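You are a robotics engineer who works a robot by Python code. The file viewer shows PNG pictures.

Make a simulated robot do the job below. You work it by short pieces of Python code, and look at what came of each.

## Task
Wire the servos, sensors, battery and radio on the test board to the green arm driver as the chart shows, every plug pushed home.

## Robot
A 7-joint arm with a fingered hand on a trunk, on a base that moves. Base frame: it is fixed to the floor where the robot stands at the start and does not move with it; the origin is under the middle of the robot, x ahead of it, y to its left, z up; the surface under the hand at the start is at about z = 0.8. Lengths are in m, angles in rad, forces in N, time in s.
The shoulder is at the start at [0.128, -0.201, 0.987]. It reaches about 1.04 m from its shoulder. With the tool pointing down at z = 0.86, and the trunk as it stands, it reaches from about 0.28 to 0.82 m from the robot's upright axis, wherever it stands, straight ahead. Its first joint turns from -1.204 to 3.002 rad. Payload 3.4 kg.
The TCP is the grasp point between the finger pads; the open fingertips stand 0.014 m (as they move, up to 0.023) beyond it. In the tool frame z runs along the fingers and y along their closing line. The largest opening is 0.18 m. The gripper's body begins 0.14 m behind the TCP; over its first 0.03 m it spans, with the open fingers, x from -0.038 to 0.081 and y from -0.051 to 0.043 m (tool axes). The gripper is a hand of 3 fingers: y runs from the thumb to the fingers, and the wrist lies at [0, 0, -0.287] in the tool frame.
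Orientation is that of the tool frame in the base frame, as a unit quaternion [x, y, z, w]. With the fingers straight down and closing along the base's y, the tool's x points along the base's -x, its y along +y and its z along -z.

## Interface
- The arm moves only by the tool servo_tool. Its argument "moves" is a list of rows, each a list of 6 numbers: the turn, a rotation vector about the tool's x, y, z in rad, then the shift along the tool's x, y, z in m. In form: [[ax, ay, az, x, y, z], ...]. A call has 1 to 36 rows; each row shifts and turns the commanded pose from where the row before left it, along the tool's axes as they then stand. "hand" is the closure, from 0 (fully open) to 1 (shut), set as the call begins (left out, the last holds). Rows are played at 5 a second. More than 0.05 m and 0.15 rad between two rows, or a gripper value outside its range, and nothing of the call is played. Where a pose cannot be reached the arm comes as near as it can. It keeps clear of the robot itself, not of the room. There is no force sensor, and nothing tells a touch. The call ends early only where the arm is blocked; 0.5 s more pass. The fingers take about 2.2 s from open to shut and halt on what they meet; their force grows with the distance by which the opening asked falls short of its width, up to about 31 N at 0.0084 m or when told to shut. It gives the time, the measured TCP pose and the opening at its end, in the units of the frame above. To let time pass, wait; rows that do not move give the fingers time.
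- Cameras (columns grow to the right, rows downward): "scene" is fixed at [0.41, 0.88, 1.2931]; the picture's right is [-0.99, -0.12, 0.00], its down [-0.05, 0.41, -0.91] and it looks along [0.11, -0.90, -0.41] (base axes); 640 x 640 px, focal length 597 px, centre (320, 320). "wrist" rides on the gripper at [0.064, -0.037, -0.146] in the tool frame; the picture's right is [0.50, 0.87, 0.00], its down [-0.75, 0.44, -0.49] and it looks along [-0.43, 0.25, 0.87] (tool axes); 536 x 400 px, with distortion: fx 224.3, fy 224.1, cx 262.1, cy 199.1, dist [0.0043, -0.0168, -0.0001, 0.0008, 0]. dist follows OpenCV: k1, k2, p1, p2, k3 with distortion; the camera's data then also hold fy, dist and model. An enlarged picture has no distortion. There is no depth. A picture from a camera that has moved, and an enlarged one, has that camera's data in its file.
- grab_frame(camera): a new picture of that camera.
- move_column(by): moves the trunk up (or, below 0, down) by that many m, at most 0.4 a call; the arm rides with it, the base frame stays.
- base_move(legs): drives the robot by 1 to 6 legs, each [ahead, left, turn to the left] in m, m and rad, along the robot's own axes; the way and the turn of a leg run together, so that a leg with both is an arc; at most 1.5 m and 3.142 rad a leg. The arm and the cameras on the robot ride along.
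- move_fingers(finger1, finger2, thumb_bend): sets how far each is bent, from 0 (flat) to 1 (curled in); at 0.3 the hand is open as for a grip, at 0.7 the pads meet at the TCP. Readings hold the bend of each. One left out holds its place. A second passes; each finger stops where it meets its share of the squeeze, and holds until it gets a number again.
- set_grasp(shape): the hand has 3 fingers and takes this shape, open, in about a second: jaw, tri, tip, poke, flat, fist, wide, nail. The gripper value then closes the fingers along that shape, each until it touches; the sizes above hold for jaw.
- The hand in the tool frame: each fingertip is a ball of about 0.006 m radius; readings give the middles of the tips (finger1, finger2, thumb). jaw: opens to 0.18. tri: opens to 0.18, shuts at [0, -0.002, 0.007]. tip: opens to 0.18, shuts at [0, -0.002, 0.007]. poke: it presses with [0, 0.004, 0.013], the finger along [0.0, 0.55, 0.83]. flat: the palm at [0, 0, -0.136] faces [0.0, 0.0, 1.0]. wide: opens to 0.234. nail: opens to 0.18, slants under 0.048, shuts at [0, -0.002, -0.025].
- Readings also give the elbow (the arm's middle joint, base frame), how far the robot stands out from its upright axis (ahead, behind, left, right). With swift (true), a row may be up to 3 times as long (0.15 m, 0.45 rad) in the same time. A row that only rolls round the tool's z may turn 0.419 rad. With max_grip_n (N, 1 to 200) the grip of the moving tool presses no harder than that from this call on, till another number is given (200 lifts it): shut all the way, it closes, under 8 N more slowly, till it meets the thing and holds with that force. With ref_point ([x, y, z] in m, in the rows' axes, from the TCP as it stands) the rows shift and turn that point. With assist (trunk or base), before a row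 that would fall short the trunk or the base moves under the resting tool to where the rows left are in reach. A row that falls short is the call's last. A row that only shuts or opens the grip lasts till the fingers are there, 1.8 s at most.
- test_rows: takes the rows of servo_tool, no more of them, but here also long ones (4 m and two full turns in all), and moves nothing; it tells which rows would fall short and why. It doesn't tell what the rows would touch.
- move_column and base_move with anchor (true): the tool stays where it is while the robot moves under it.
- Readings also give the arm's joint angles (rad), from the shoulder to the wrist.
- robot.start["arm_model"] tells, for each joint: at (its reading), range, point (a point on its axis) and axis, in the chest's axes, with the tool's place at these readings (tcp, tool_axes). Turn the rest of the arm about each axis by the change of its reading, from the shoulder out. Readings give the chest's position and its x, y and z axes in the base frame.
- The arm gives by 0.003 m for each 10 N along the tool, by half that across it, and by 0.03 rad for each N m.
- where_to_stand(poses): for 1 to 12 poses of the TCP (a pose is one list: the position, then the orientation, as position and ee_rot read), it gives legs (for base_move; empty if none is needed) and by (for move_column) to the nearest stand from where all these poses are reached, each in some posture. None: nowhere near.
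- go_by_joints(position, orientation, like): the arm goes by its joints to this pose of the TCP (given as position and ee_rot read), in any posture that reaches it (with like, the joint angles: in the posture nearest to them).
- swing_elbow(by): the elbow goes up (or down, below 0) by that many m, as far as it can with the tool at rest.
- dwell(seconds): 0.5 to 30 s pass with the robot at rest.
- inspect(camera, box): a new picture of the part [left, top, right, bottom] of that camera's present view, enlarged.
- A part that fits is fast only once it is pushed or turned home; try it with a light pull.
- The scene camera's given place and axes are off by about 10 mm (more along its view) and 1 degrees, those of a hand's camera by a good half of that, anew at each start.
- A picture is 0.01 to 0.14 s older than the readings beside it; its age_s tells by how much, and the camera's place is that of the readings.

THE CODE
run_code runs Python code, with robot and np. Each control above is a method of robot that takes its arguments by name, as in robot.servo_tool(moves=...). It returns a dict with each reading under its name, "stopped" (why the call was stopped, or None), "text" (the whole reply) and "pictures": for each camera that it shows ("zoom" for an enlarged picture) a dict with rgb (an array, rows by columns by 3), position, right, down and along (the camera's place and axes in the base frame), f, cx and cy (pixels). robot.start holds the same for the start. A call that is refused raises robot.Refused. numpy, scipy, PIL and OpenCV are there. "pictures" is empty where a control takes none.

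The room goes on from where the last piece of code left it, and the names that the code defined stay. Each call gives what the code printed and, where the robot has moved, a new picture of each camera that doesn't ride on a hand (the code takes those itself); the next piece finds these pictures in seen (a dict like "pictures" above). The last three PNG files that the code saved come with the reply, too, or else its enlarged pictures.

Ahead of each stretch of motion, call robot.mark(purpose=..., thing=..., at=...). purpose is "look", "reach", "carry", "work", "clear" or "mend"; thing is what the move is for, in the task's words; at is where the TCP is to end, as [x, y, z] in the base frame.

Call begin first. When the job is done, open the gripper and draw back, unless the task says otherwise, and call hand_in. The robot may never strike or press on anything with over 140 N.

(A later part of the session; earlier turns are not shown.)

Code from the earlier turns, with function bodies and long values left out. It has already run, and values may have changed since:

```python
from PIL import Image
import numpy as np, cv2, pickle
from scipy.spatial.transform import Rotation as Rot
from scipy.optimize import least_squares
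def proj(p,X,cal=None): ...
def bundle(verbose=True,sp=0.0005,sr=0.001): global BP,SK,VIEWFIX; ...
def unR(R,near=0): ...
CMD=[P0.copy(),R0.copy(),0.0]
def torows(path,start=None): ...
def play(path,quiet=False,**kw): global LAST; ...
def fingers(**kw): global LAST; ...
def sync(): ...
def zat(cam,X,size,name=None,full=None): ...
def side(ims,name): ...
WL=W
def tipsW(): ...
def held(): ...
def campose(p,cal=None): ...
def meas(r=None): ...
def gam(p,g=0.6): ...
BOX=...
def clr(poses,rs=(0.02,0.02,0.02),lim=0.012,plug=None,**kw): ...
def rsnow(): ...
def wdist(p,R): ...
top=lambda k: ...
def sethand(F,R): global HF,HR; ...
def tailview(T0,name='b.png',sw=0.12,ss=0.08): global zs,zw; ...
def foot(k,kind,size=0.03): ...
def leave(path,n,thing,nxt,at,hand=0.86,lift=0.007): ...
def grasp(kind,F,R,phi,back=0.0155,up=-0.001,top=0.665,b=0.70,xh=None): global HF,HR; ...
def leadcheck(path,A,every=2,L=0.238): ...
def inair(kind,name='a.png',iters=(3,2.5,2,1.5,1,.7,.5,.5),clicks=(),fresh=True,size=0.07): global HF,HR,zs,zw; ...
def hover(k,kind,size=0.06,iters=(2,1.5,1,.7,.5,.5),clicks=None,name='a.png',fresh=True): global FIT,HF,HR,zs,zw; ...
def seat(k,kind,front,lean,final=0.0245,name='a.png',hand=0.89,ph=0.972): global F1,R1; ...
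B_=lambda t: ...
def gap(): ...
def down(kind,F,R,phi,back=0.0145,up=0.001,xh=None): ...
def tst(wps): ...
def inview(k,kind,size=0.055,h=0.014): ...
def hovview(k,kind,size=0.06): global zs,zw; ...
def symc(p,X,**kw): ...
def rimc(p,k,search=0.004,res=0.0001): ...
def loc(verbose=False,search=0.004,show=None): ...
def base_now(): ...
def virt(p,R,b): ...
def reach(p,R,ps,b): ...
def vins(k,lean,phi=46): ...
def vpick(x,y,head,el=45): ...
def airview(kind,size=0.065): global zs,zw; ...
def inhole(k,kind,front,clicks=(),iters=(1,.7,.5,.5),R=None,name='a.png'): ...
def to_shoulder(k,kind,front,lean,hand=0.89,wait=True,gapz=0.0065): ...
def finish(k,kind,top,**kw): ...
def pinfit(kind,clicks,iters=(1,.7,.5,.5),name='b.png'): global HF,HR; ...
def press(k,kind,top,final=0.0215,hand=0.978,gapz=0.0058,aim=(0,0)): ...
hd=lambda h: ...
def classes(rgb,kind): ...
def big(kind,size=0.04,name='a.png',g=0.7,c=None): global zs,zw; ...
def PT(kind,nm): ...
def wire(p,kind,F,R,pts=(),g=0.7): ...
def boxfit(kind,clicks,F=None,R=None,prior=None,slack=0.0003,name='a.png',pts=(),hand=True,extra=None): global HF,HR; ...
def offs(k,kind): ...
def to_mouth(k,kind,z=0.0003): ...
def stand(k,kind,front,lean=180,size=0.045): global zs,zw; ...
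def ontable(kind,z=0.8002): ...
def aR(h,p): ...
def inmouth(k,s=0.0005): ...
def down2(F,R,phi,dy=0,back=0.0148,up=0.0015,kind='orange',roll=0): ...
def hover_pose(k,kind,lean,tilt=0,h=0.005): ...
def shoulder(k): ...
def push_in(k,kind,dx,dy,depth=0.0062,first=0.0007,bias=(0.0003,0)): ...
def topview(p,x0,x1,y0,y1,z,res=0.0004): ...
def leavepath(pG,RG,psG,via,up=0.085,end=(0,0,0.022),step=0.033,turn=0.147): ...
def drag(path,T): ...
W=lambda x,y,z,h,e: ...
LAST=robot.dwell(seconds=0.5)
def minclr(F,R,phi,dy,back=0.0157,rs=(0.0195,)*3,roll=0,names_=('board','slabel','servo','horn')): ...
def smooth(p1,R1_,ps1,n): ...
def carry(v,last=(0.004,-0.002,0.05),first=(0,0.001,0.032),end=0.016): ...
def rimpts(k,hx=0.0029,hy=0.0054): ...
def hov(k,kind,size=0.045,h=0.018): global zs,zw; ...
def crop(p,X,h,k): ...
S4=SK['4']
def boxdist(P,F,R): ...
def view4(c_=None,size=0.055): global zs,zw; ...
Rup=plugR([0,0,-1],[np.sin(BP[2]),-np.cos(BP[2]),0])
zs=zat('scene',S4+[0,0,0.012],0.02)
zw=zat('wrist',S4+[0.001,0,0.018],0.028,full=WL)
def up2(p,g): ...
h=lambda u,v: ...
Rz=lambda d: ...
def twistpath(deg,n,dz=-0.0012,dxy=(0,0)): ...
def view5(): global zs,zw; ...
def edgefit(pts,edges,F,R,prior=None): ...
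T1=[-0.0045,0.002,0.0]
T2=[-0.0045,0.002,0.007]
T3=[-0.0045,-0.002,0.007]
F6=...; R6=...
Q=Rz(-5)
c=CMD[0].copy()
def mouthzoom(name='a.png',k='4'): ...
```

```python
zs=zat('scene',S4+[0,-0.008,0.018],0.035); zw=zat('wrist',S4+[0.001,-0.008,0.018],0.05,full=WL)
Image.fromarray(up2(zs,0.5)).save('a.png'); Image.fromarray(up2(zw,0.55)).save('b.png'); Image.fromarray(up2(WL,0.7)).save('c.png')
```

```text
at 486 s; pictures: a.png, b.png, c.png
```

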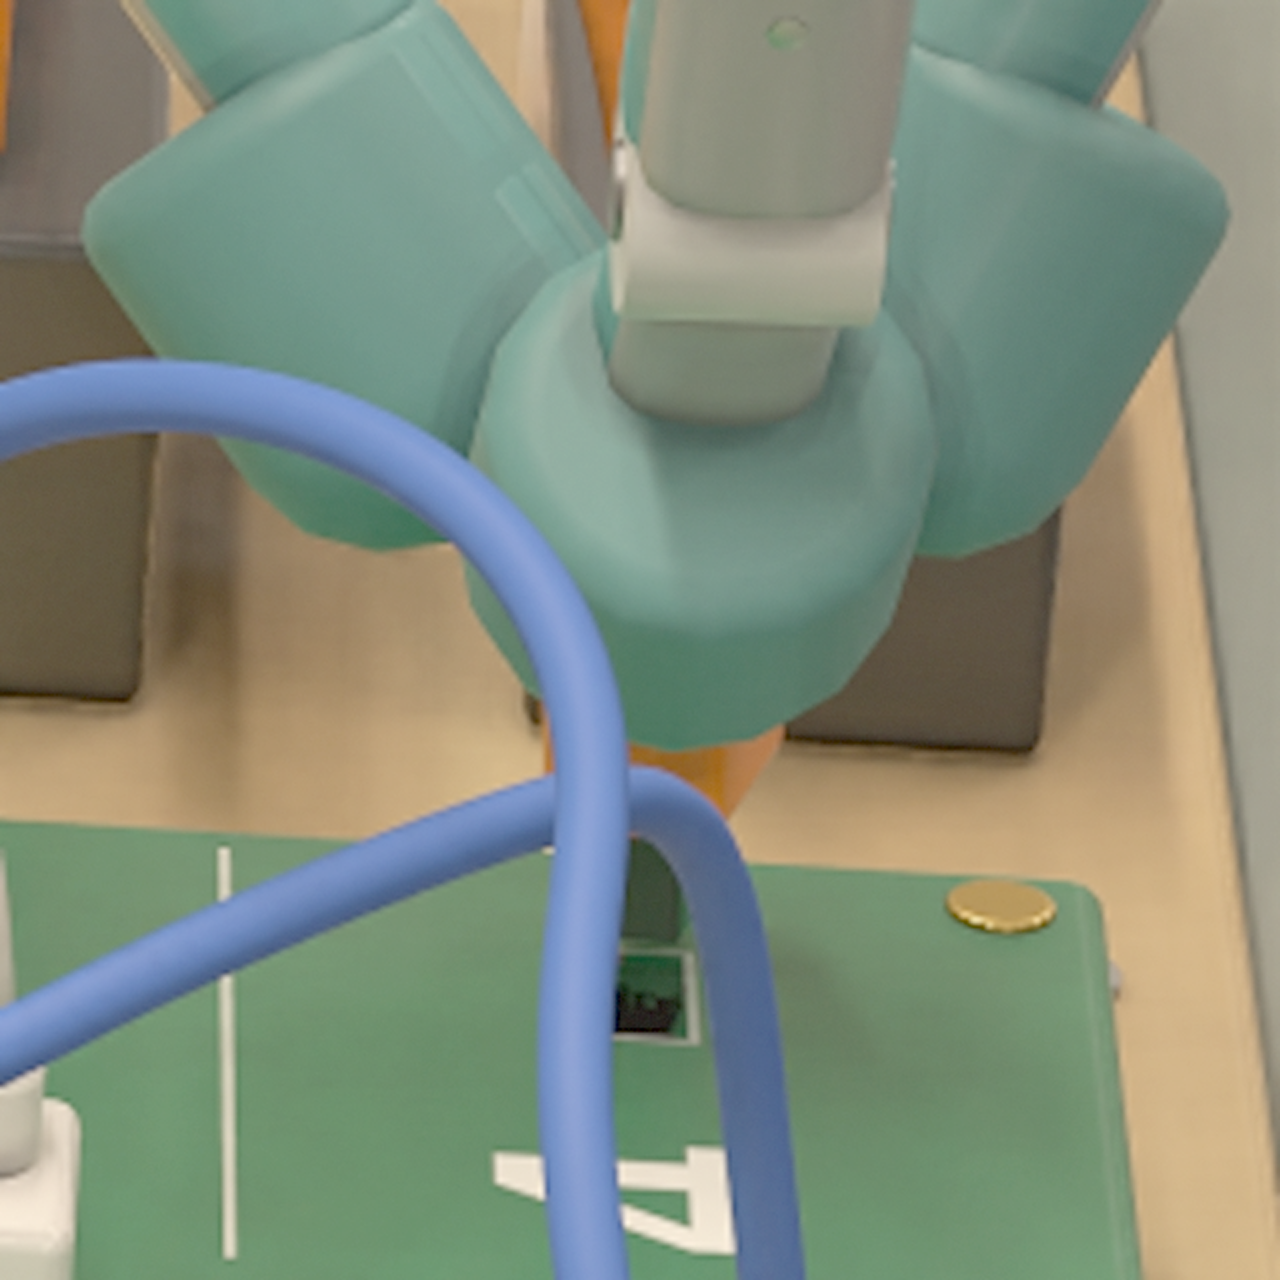

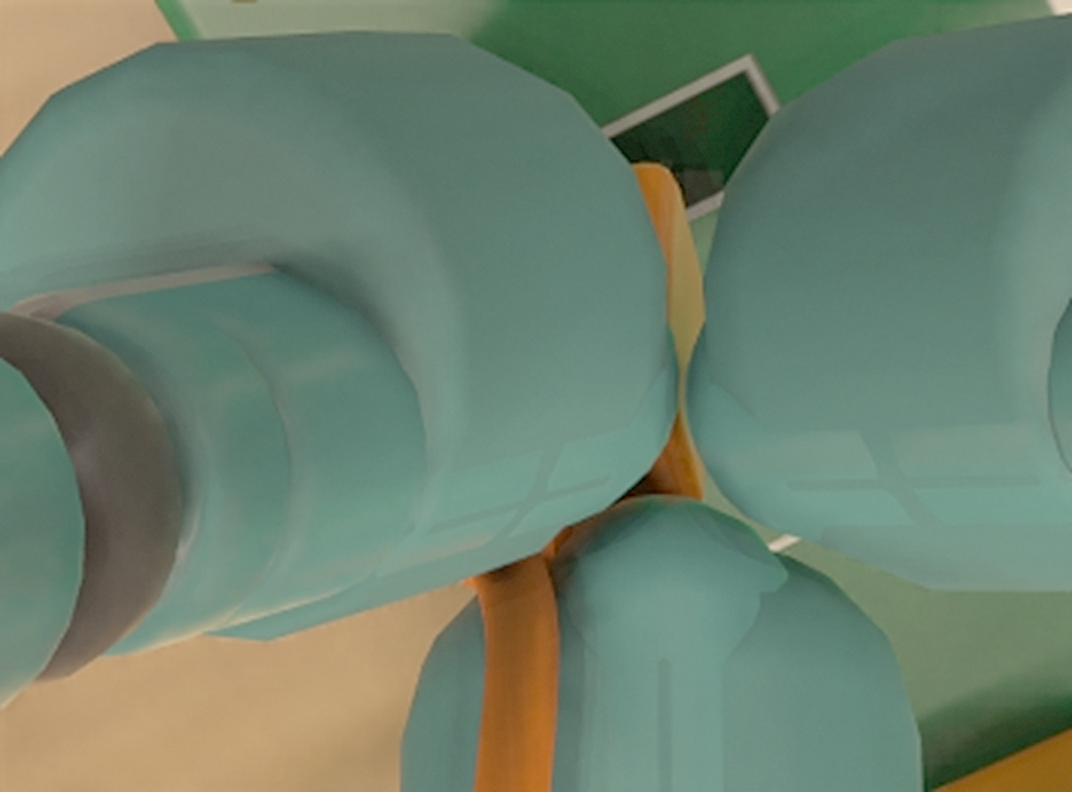

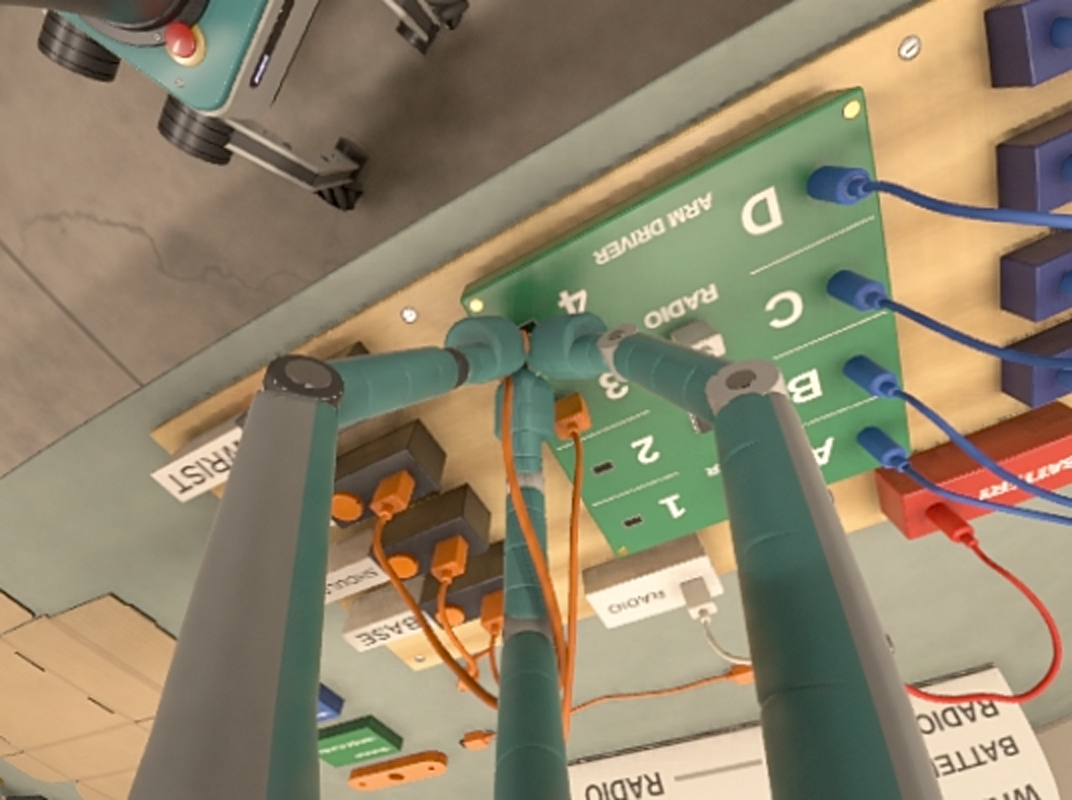

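```python
F6,R6=edgefit([('w','ft1',h(668,166)),('w','B',h(515,575)),('s',T2,h(680,940))],[('w','ft1','fb1',h(690,225)),('w','ft1','fb1',h(700,290)),('s','ft1','fb1',h(640,838)),('s','ft1','rt1',h(725,760)),('s','ft1','rt1',h(723,800)),('s','ft1','ft2',h(783,728)),('s','ft1','ft2',h(735,810)),('s',T1,T2,h(683,900)),('s',T2,T3,h(630,938))],S4+[0,-0.010,0.008],Rz(-15)@Rup)
sh=shoulder('4'); print('in plug',np.round((tipsW()-F6)@R6*1e3,1).tolist()); print('twist',np.degrees(np.arctan2(-R6[1,0],-R6[0,0]))-90-np.degrees(BP[2]),'tongue',(F6+R6[:,2]*0.007-S4)*1e3, R6); print({k:v for k,v in BOX.items()})
```

```text
res [-0.  -0.1 -0.1 -0.4  0.7  0.1 -0.2  0.3 -0.2  0.7  0.5  0.3  0.2  0.5  0.1]
front [-1.3365 -7.1086  9.0213] shoulder [ 0.9484 -8.8837 28.8109] tips [[0.8, 7.5, 34.6], [7.9, -6.0, 33.1], [-5.0, -3.9, 33.4]] tcp [ 1.0701  0.0909 41.2097]
in plug [[-16.1, 4.8, -24.2], [-4.8, -5.4, -24.8], [-3.5, 7.6, -23.4]]
twist -13.189714271174442 tongue [-2.1362 -6.4873  2.0949] [[-0.2509 -0.9612 -0.1142]
 [-0.9663  0.2417  0.0888]
 [-0.0577  0.1327 -0.9895]]
Traceback (most recent call last):
  File "code354", line 2, in <module>
    sh=shoulder('4'); print('in plug',np.round((tipsW()-F6)@R6*1e3,1).tolist()); print('twist',np.degrees(np.arctan2(-R6[1,0],-R6[0,0]))-90-np.degrees(BP[2]),'tongue',(F6+R6[:,2]*0.007-S4)*1e3, R6); print({k:v for k,v in BOX.items()})
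                                                                                                                                                                                                                             ^^^^^^^^^
AttributeError: 'list' object has no attribute 'items'
at 486 s; pictures: a.png
```

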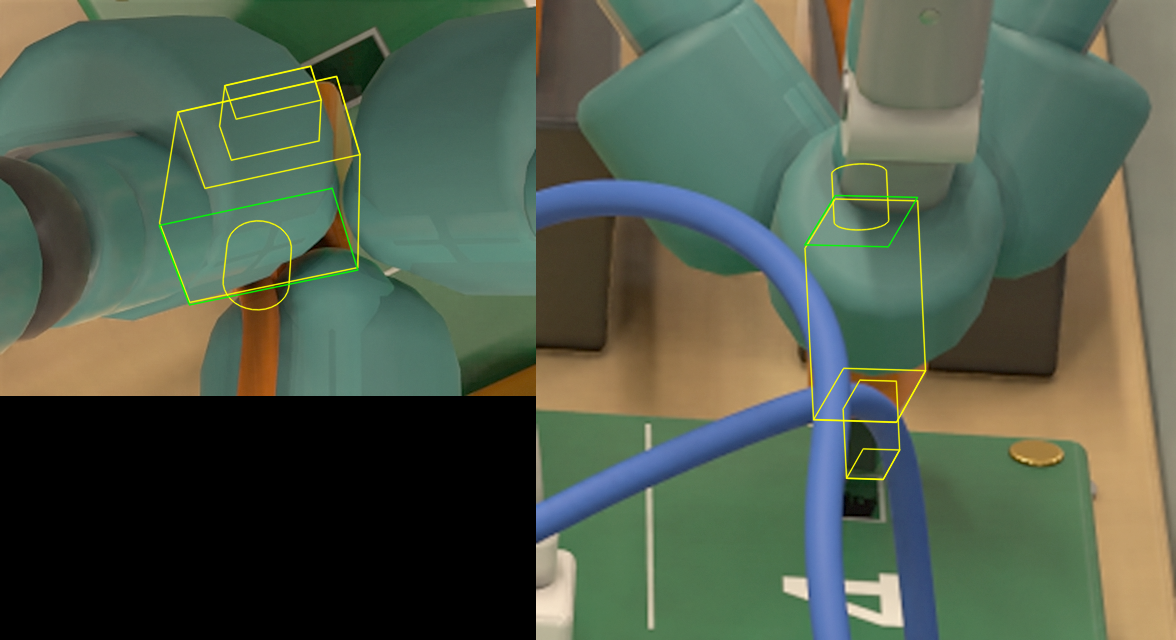

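```python
sync(); c=CMD[0].copy(); R_=CMD[1].copy(); ps_=CMD[2]; print((c-S4)*1e3,np.degrees(ps_))
def P4(d,deg=0): return (S4+np.array(d)*1e-3,Rz(deg)@R_,ps_+np.radians(deg))
p2=[P4((1.1,-1.5,35.2),-2),P4((1.1,-3.2,32.8),-5),P4((1.1,-4.8,30.5),-8),P4((1.0,-5.5,29.0),-10)]
print(clr(p2,rs=(0.026,0.026,0.026),lim=0.015))
robot.mark(purpose='mend',thing='orange plug beside socket 4',at=list(p2[-1][0]))
play([P4((1.1,-0.2,38.0))],quiet=True)
play(p2,hand=0.925); loc()
def view6(c_=(0,-0.004,0.016)):
    global zw,zs
    zs=zat('scene',S4+np.array(c_),0.03); zw=zat('wrist',S4+np.array(c_),0.045,full=WL)
    Image.fromarray(up2(zs,0.5)).save('a.png'); Image.fromarray(up2(zw,0.55)).save('b.png'); print('tips',np.round((tipsW()-S4)*1e3,1).tolist())
view6()
```

```text
[ 1.0701  0.0909 41.2097] 300.8281123580215
{'plug 3': (12.8, 'f1.0', 0), 'lead o1': (11.6, 'f1.1', 0)}
t 487.5 stop None p [ 0.333  -0.0691  0.864 ] err mm [ 0.  -0.2  0.6] (read [ 0.8 -0.1  0.1] ) mrad [ 1.9  0.8 -7.1] q [ 2.25  0.36 -1.48  1.76 -1.26  1.71 -1.67]
   bend [0.67, 0.67, 0.66] tips [[10.3, 7.5, 7.2], [-11.8, 7.0, 6.6], [-0.4, -12.8, 7.3]]
  n 3 true err mm [-0.4  0.7  0.5] front above [-2.3 -5.4  9.2]
tips [[3.9, 7.4, 22.2], [11.2, -13.4, 22.8], [-11.3, -9.7, 22.2]]
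at 488 s; pictures: scene, a.png, b.png
```

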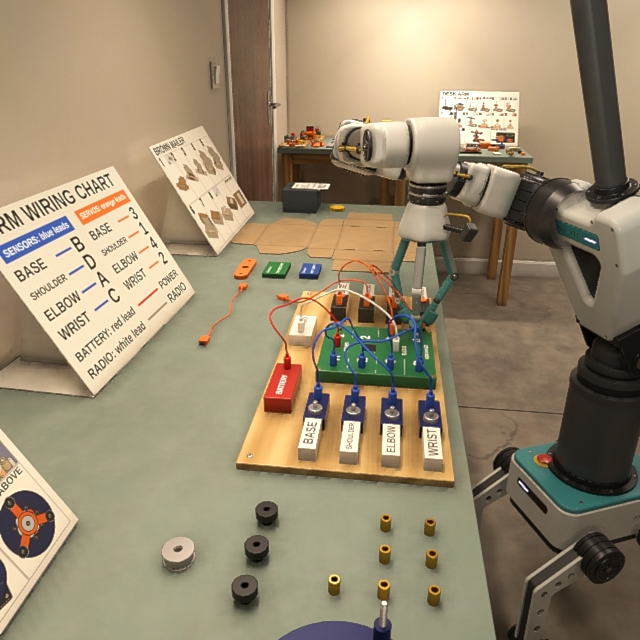

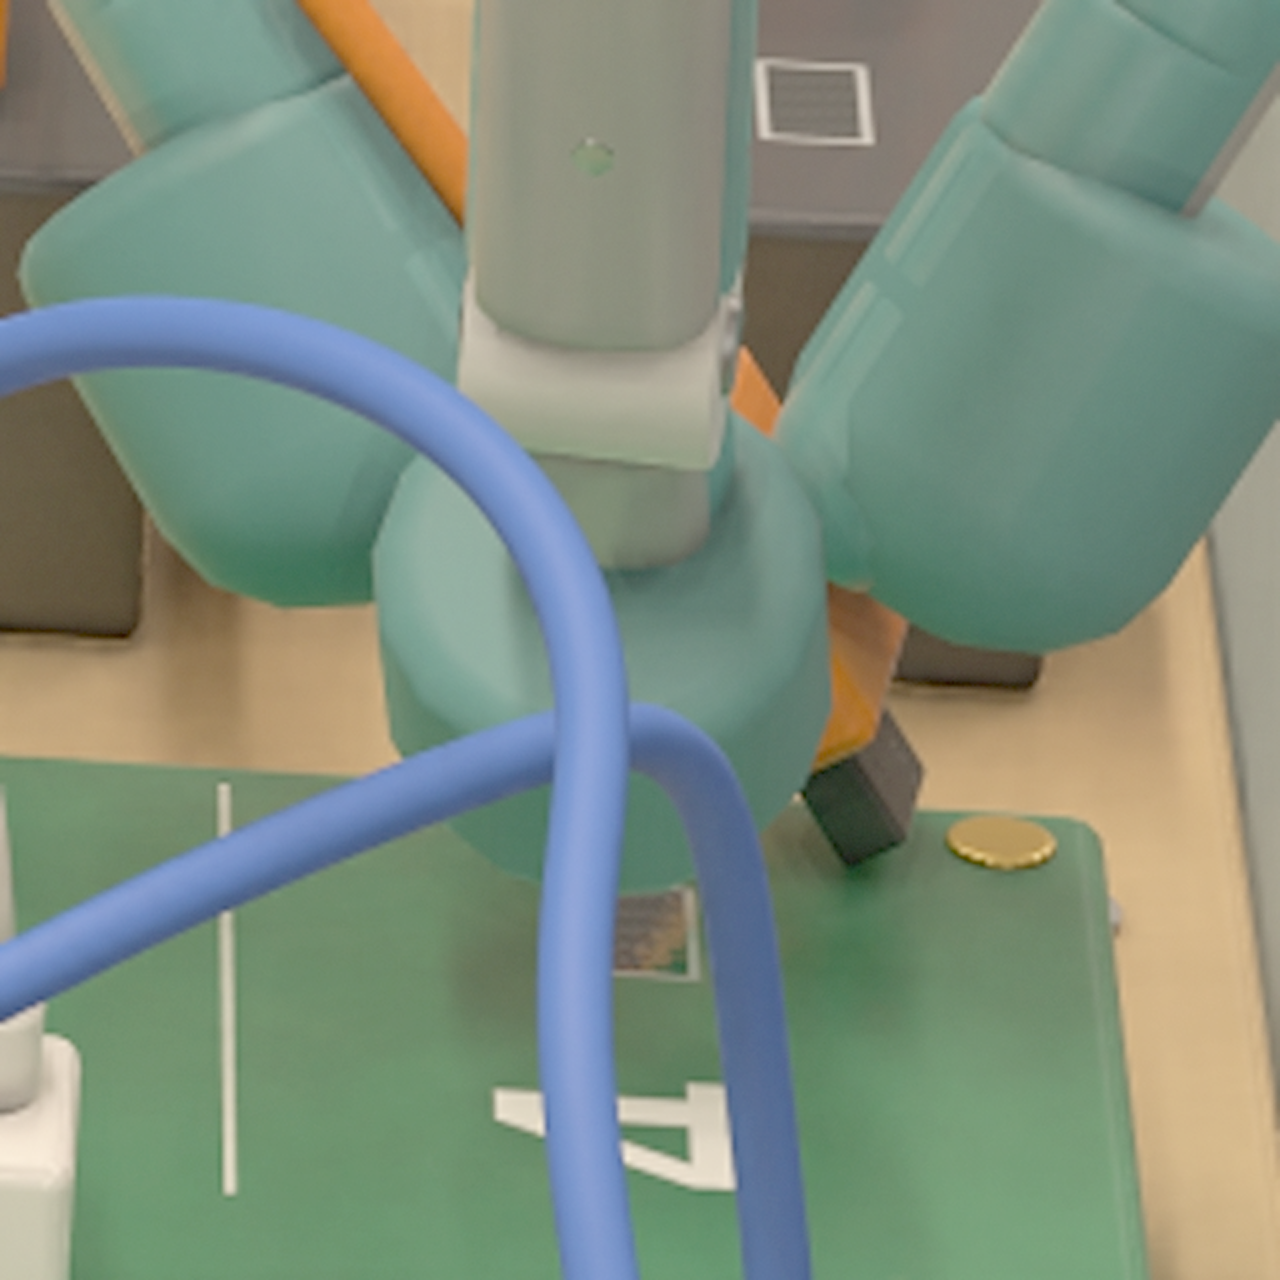

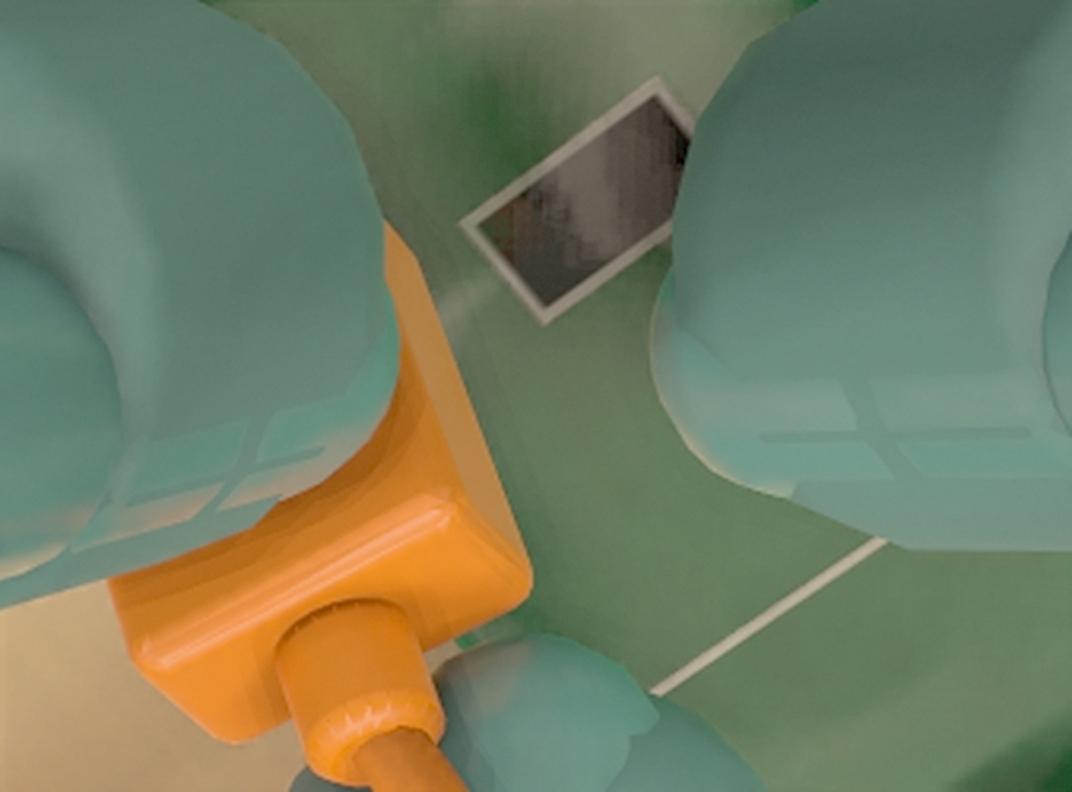

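```python
Ry=lambda d:Rot.from_rotvec([0,np.radians(d),0]).as_matrix()
F6,R6=edgefit([('w','rt1',h(448,503)),('w','rt2',h(138,662)),('w','rb1',h(533,586)),('w','rb2',h(228,742)),('w','B',h(388,762)),('s','ft1',h(873,735)),('s',T2,h(905,840)),('s',T3,h(852,864)),('s',[0.0045,0.002,0.007],h(924,770))],[('s','rt2','ft2',h(745,348)),('s','rt2','ft2',h(780,405)),('w','rb1','fb1',h(420,265))],S4+[-0.008,-0.014,0.007],Rz(-10)@Ry(33)@Rup)
sh=shoulder('4'); print('in plug',np.round((tipsW()-F6)@R6*1e3,1).tolist()); print('tongue',(F6+R6[:,2]*0.007-S4)*1e3); print(R6); print(BOX)
```

```text
res [ 0.3  0.  -0.1  0.5  0.2  0.1  0.1  0.3 -0.6 -0.8  0.1  0.1  0.3 -0.1 -0.4  0.2  0.2 -0.1  0.  -0.  -0.1]
front [-10.2438 -13.1948   7.4173] shoulder [  0.4781 -14.8045  24.2235] tips [[3.9, 7.4, 22.2], [11.2, -13.4, 22.8], [-11.3, -9.7, 22.2]] tcp [ 0.5561 -4.8385 29.4606]
in plug [[-22.5, -0.8, -18.4], [-3.1, -9.5, -24.5], [-3.1, 9.4, -11.6]]
tongue [-13.9965 -12.6314   1.5351]
[[-0.1618 -0.8285 -0.5361]
 [-0.9868  0.1407  0.0805]
 [ 0.0087  0.542  -0.8403]]
[('table', (-0.13, 0.8), (-1.5, 1.5), 0.8), ('board', (-0.102, 0.165), (-0.2884771713206268, 0.29), 0.812), ('driver', (-0.094, 0.094), (-0.077, 0.077), 0.8344), ('chip', (0.003, 0.027), (-0.01, 0.01), 0.838), ('battery', (0.116, 0.152), (0.075, 0.171), 0.8384), ('radiobox', (0.116, 0.152), (-0.108, -0.036), 0.8344), ('servo', (0.0655, 0.0905), (-0.205, -0.145), 0.8424), ('horn', (0.07, 0.086), (-0.198, -0.182), 0.847), ('slabel', (0.0675, 0.0885), (-0.2778, -0.205), 0.8392), ('sensor', (0.064, 0.092), (0.145, 0.205), 0.8324), ('knob', (0.068, 0.088), (0.18, 0.2), 0.84), ('shaft', (0.075, 0.081), (0.187, 0.193), 0.848), ('nlabel', (0.068, 0.088), (0.205, 0.274), 0.834), ('servo', (0.013499999999999998, 0.0385), (-0.205, -0.145), 0.8424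), ('horn', (0.018, 0.034), (-0.198, -0.182), 0.847), ('slabel', (0.0155, 0.0365), (-0.2778, -0.205), 0.8392), ('sensor', (0.011999999999999999, 0.04), (0.145, 0.205), 0.8324), ('knob', (0.016, 0.036), (0.18, 0.2), 0.84), ('shaft', (0.023, 0.028999999999999998), (0.187, 0.193), 0.848), ('nlabel', (0.016, 0.036), (0.205, 0.274), 0.834), ('servo', (-0.0385, -0.013499999999999998), (-0.205, -0.145), 0.8424), ('horn', (-0.034, -0.018), (-0.198, -0.182), 0.847), ('slabel', (-0.0365, -0.0155), (-0.2778, -0.205), 0.8392), ('sensor', (-0.04, -0.011999999999999999), (0.145, 0.205), 0.8324), ('knob', (-0.036, -0.016), (0.18, 0.2), 0.84), ('shaft', (-0.028999999999999998, -0.023), (0.187, 0.193), 0.848), ('nlabel', (-0.036, -0.016), (0.205, 0.274), 0.834), ('servo', (-0.0905, -0.0655), (-0.205, -0.145), 0.8424), ('horn', (-0.086, -0.07), (-0.198, -0.182), 0.847), ('slabel', (-0.0885, -0.0675), (-0.2778, -0.205), 0.8392), ('sensor', (-0.092, -0.064), (0.145, 0.205), 0.8324), ('knob', (-0.088, -0.068), (0.18, 0.2), 0.84), ('shaft', (-0.081, -0.075), (0.187, 0.193), 0.848), ('nlabel', (-0.088, -0.068), (0.205, 0.274), 0.834)]
at 488 s; pictures: a.png
```

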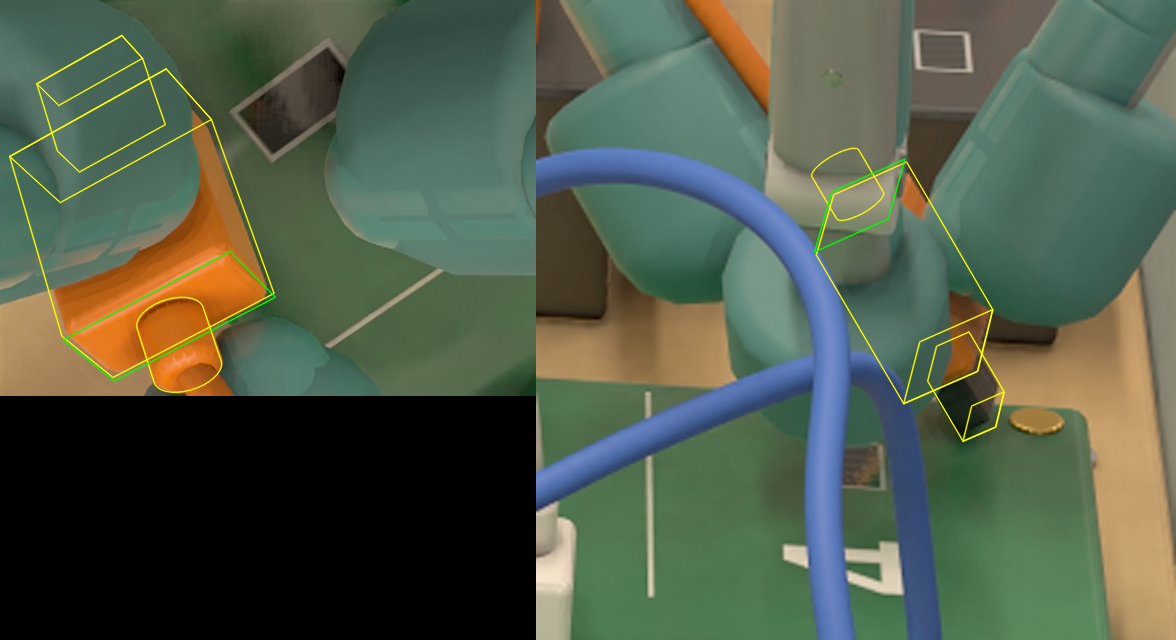

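```python
fingers(finger1=0.69,finger2=0.678,thumb_bend=0.678); loc(); view6((-0.003,-0.011,0.016)); t=tipsW(); print('thumb-f2',np.linalg.norm(t[1]-t[2])*1e3)
```

```text
t 488.4 stop None p [ 0.3332 -0.0691  0.8641] err mm [ 0.2 -0.2  0.7] (read [ 0.9 -0.1  0.1] ) mrad [ 2.1  0.9 -8. ] q [ 2.25  0.36 -1.48  1.76 -1.26  1.71 -1.67]
   bend [0.69, 0.67, 0.66] tips [[7.5, 5.5, 6.9], [-11.8, 7.0, 6.6], [-0.4, -12.8, 7.3]]
  n 3 true err mm [-0.4  0.6  0.3] front above [-2.2 -5.5  9. ]
tips [[3.2, 4.0, 22.4], [11.3, -13.6, 22.7], [-11.2, -9.8, 22.0]]
thumb-f2 22.85752612657179
at 488 s; pictures: scene, a.png, b.png
```

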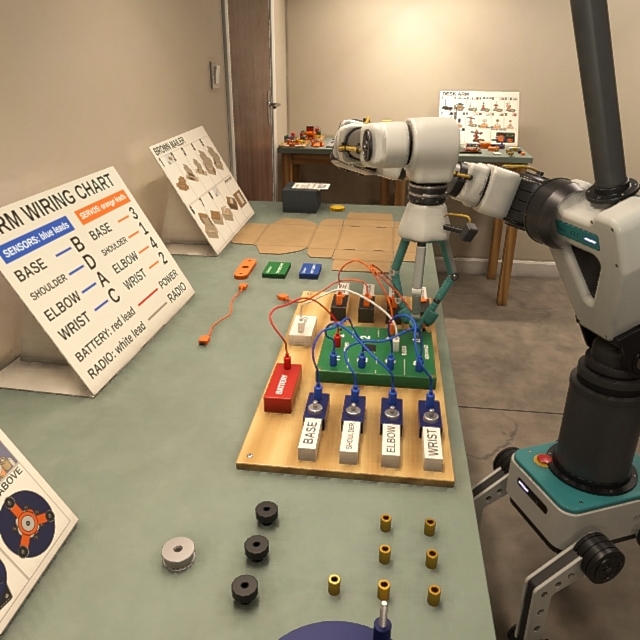

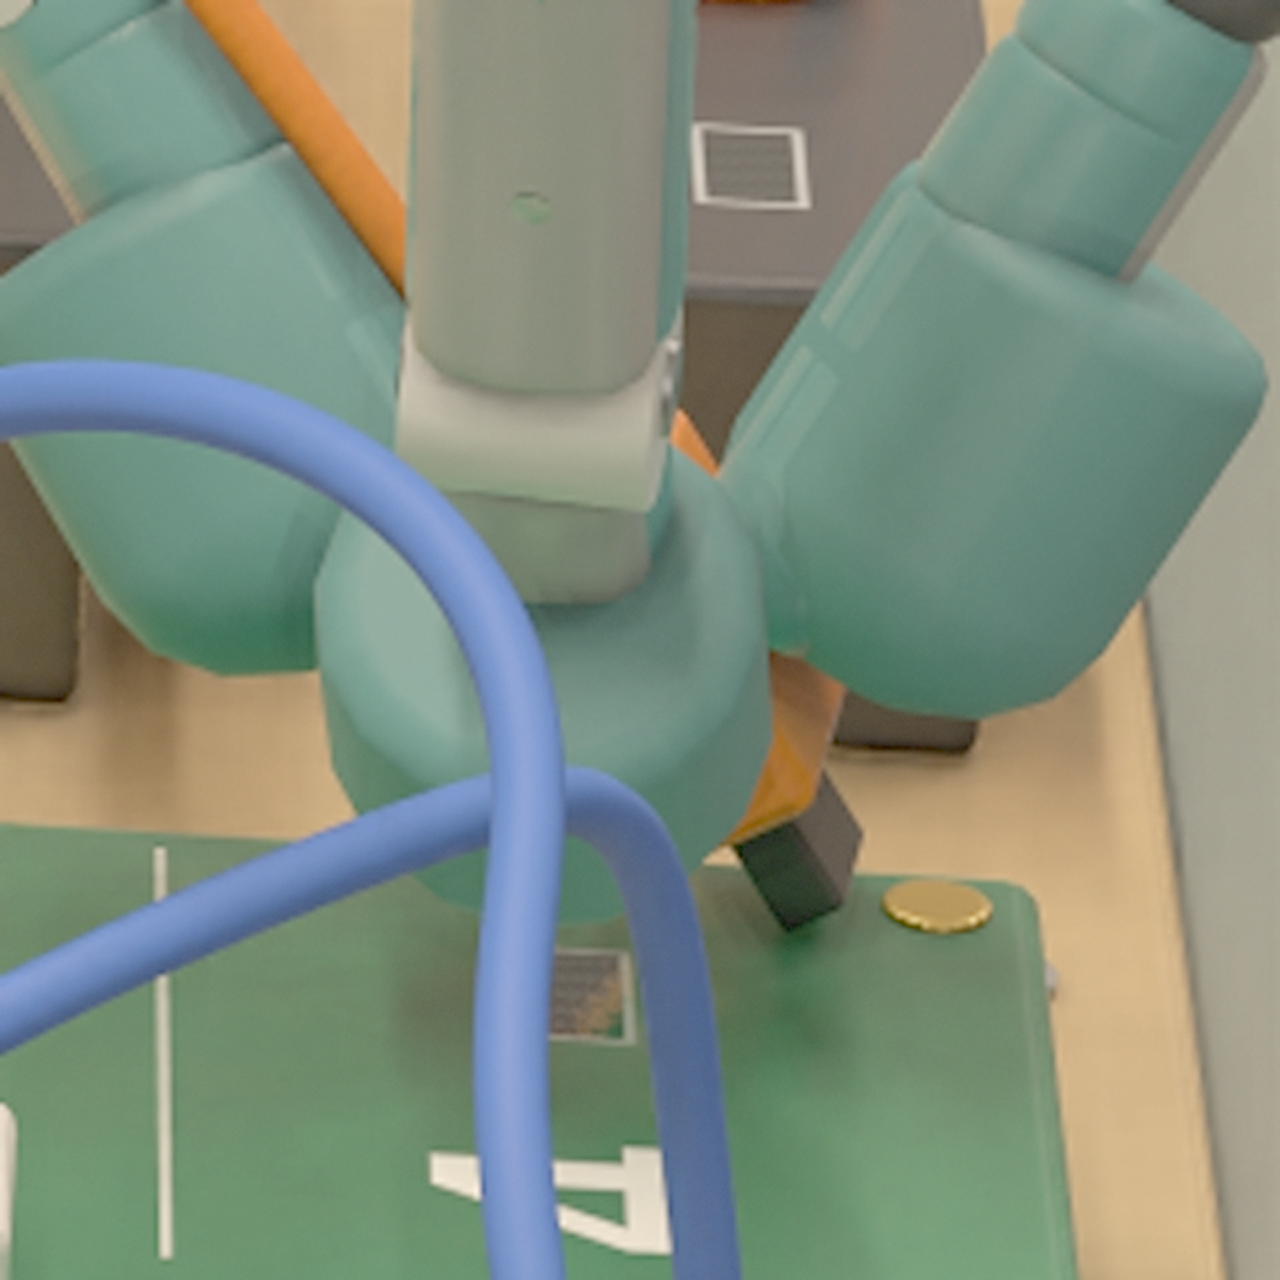

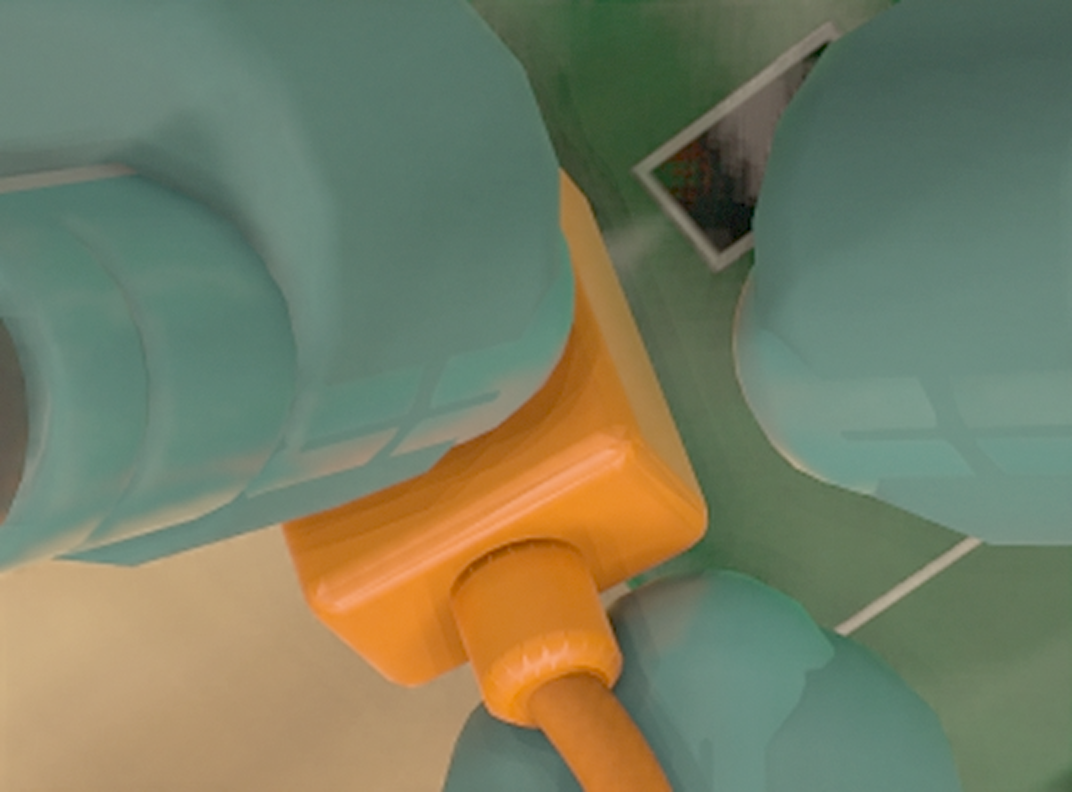

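```python
import linecache
fingers(finger1=0.714); loc(); view6((-0.003,-0.011,0.016)); side([wire(p,'orange',F6,R6,()) for p in (zw,zs)],'c.png'); print('in plug',np.round((tipsW()-F6)@R6*1e3,1).tolist())
```

```text
t 489.3 stop None p [ 0.3331 -0.0691  0.864 ] err mm [ 0.1 -0.2  0.6] (read [ 0.8 -0.1  0.1] ) mrad [ 2.1  1.  -7.8] q [ 2.25  0.36 -1.48  1.76 -1.26  1.71 -1.67]
   bend [0.71, 0.67, 0.66] tips [[3.0, 2.2, 5.7], [-11.8, 7.0, 6.6], [-0.4, -12.8, 7.3]]
  n 3 true err mm [-0.5  0.6  0.3] front above [-2.3 -5.5  9. ]
tips [[1.5, -1.3, 23.6], [11.2, -13.5, 22.7], [-11.3, -9.8, 22.0]]
in plug [[-13.5, 0.7, -18.9], [-3.0, -9.6, -24.3], [-3.1, 9.3, -11.4]]
at 489 s; pictures: scene, a.png, b.png, c.png
```

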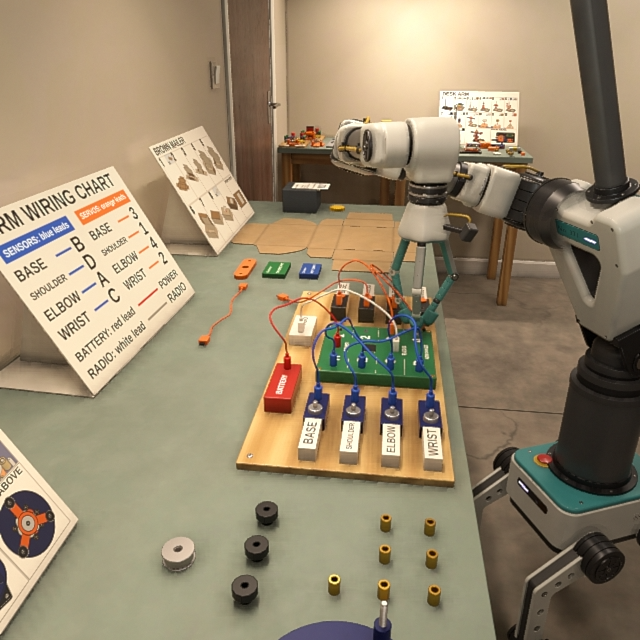

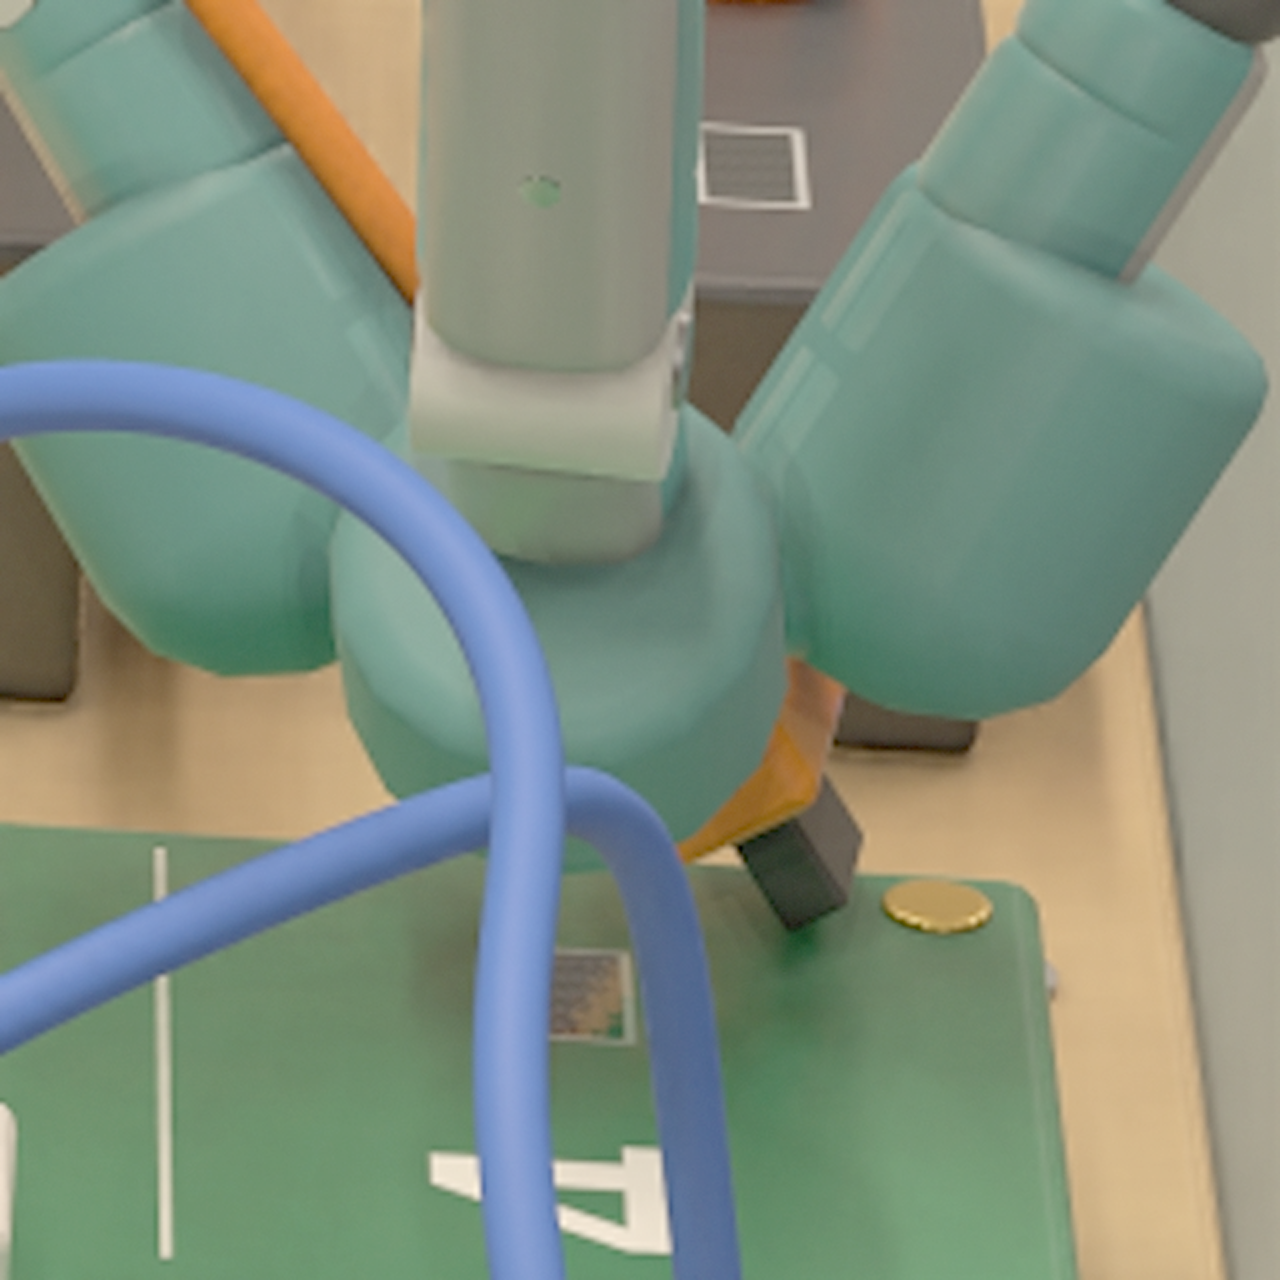

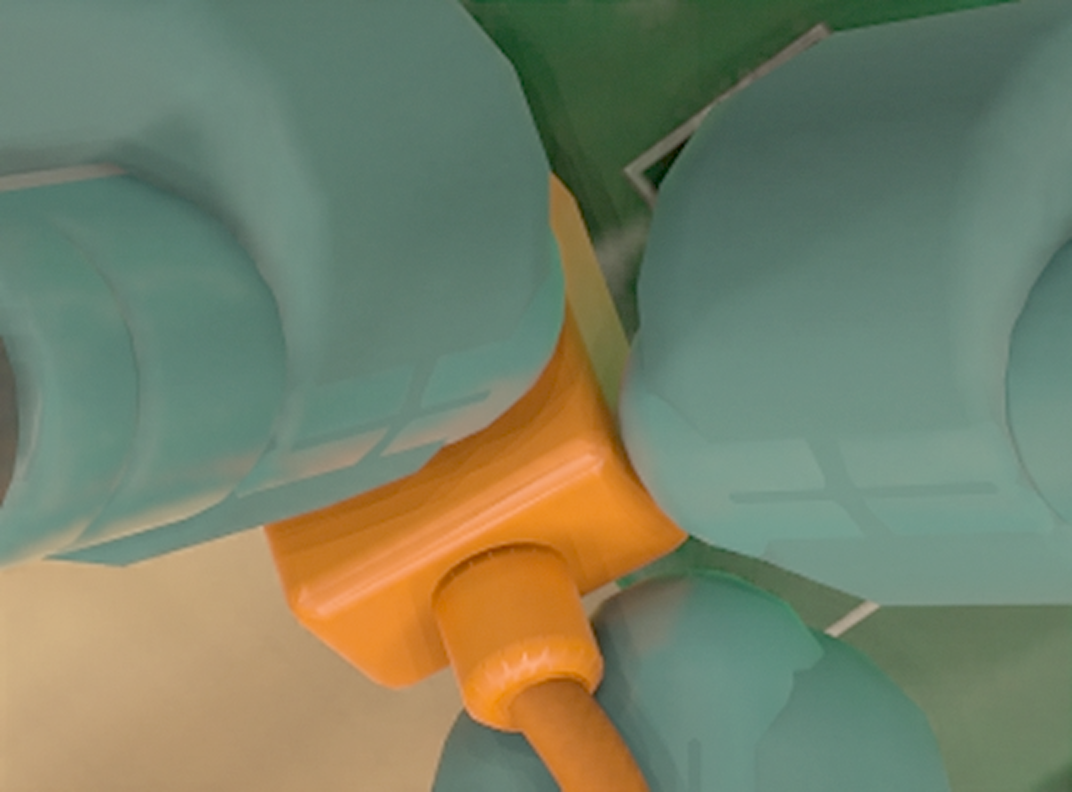

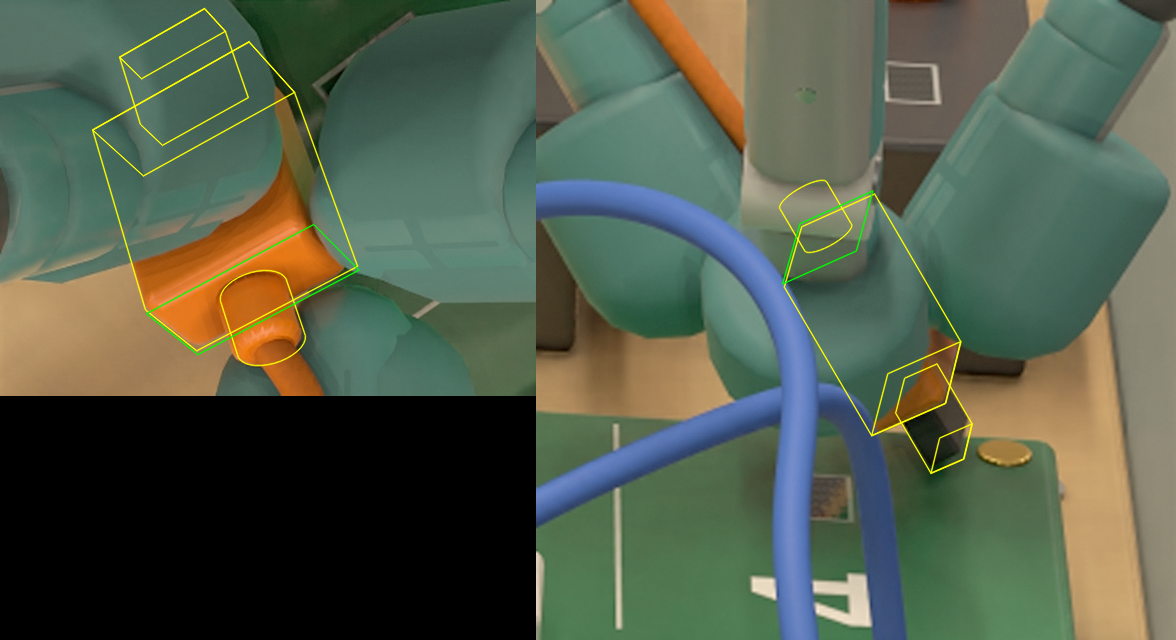

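```python
P,Rt=meas(); HF=Rt.T@(F6-P); HR=Rt.T@R6
sync()
def handfor(F,R): Rh=R@HR.T; return F-Rh@HF,Rh
pH,RH=handfor(S4+[0,0,0.007+0.004],Rup); print((pH-S4)*1e3,RH[:,2],np.degrees(unR(RH,CMD[2])[1]))
from scipy.spatial.transform import Slerp
sl=Slerp([0,1],Rot.from_matrix([R6,Rup])); tip0=F6+0.007*R6[:,2]; tip1=S4+[0,0,0.004]; path=[]
for s,zz in ((0.0,0.002),(0.08,0.004),(0.25,0.005),(0.45,0.005),(0.65,0.005),(0.85,0.0045),(1,0.004)):
    Rp=sl(s).as_matrix(); tp=tip0+(tip1-tip0)*s; tp[2]=max(S4[2]+zz,tip0[2]+0.002*(1-s)); p,R=handfor(tp-0.007*Rp[:,2],Rp); path.append((p,R,unR(R,CMD[2])[1]))
print(clr(path,rs=rsnow(),lim=0.015), robot.test_rows(moves=torows(path))['text'].split('\nfingertips')[0])
pE,RE=handfor(S4+[0,0,-0.003],Rup); print(clr([(pE,RE)],rs=rsnow(),lim=0.015))
robot.mark(purpose='mend',thing='orange plug back into socket 4',at=list(pH))
play(path[:2]); loc(); view6((-0.003,-0.011,0.016)); F,R=held(); side([wire(p,'orange',F,R,()) for p in (zw,zs)],'c.png')
```

```text
[-3.8419  9.818  34.4891] [ 0.5395 -0.0063 -0.842 ] 298.51150754430887
{} every row is in reach
{'driver': (2.4, 'f2.0', 0)}
t 490.3 stop None p [ 0.3334 -0.067   0.8673] err mm [1.1 0.  0.6] (read [ 2.8  0.  -0.4] ) mrad [-6.8 -5.  -0. ] q [ 2.27  0.34 -1.49  1.77 -1.28  1.72 -1.66]
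   bend [0.71, 0.67, 0.66] tips [[3.0, 2.2, 5.7], [-11.0, 6.8, 6.8], [-0.4, -12.8, 7.3]]
  n 3 true err mm [ 0.5  0.6 -0.6] front above [ -8.9 -11.7   9.5]
tips [[2.0, 0.4, 26.1], [11.4, -11.0, 25.5], [-10.7, -8.2, 24.0]]
at 490 s; pictures: scene, a.png, b.png, c.png
```

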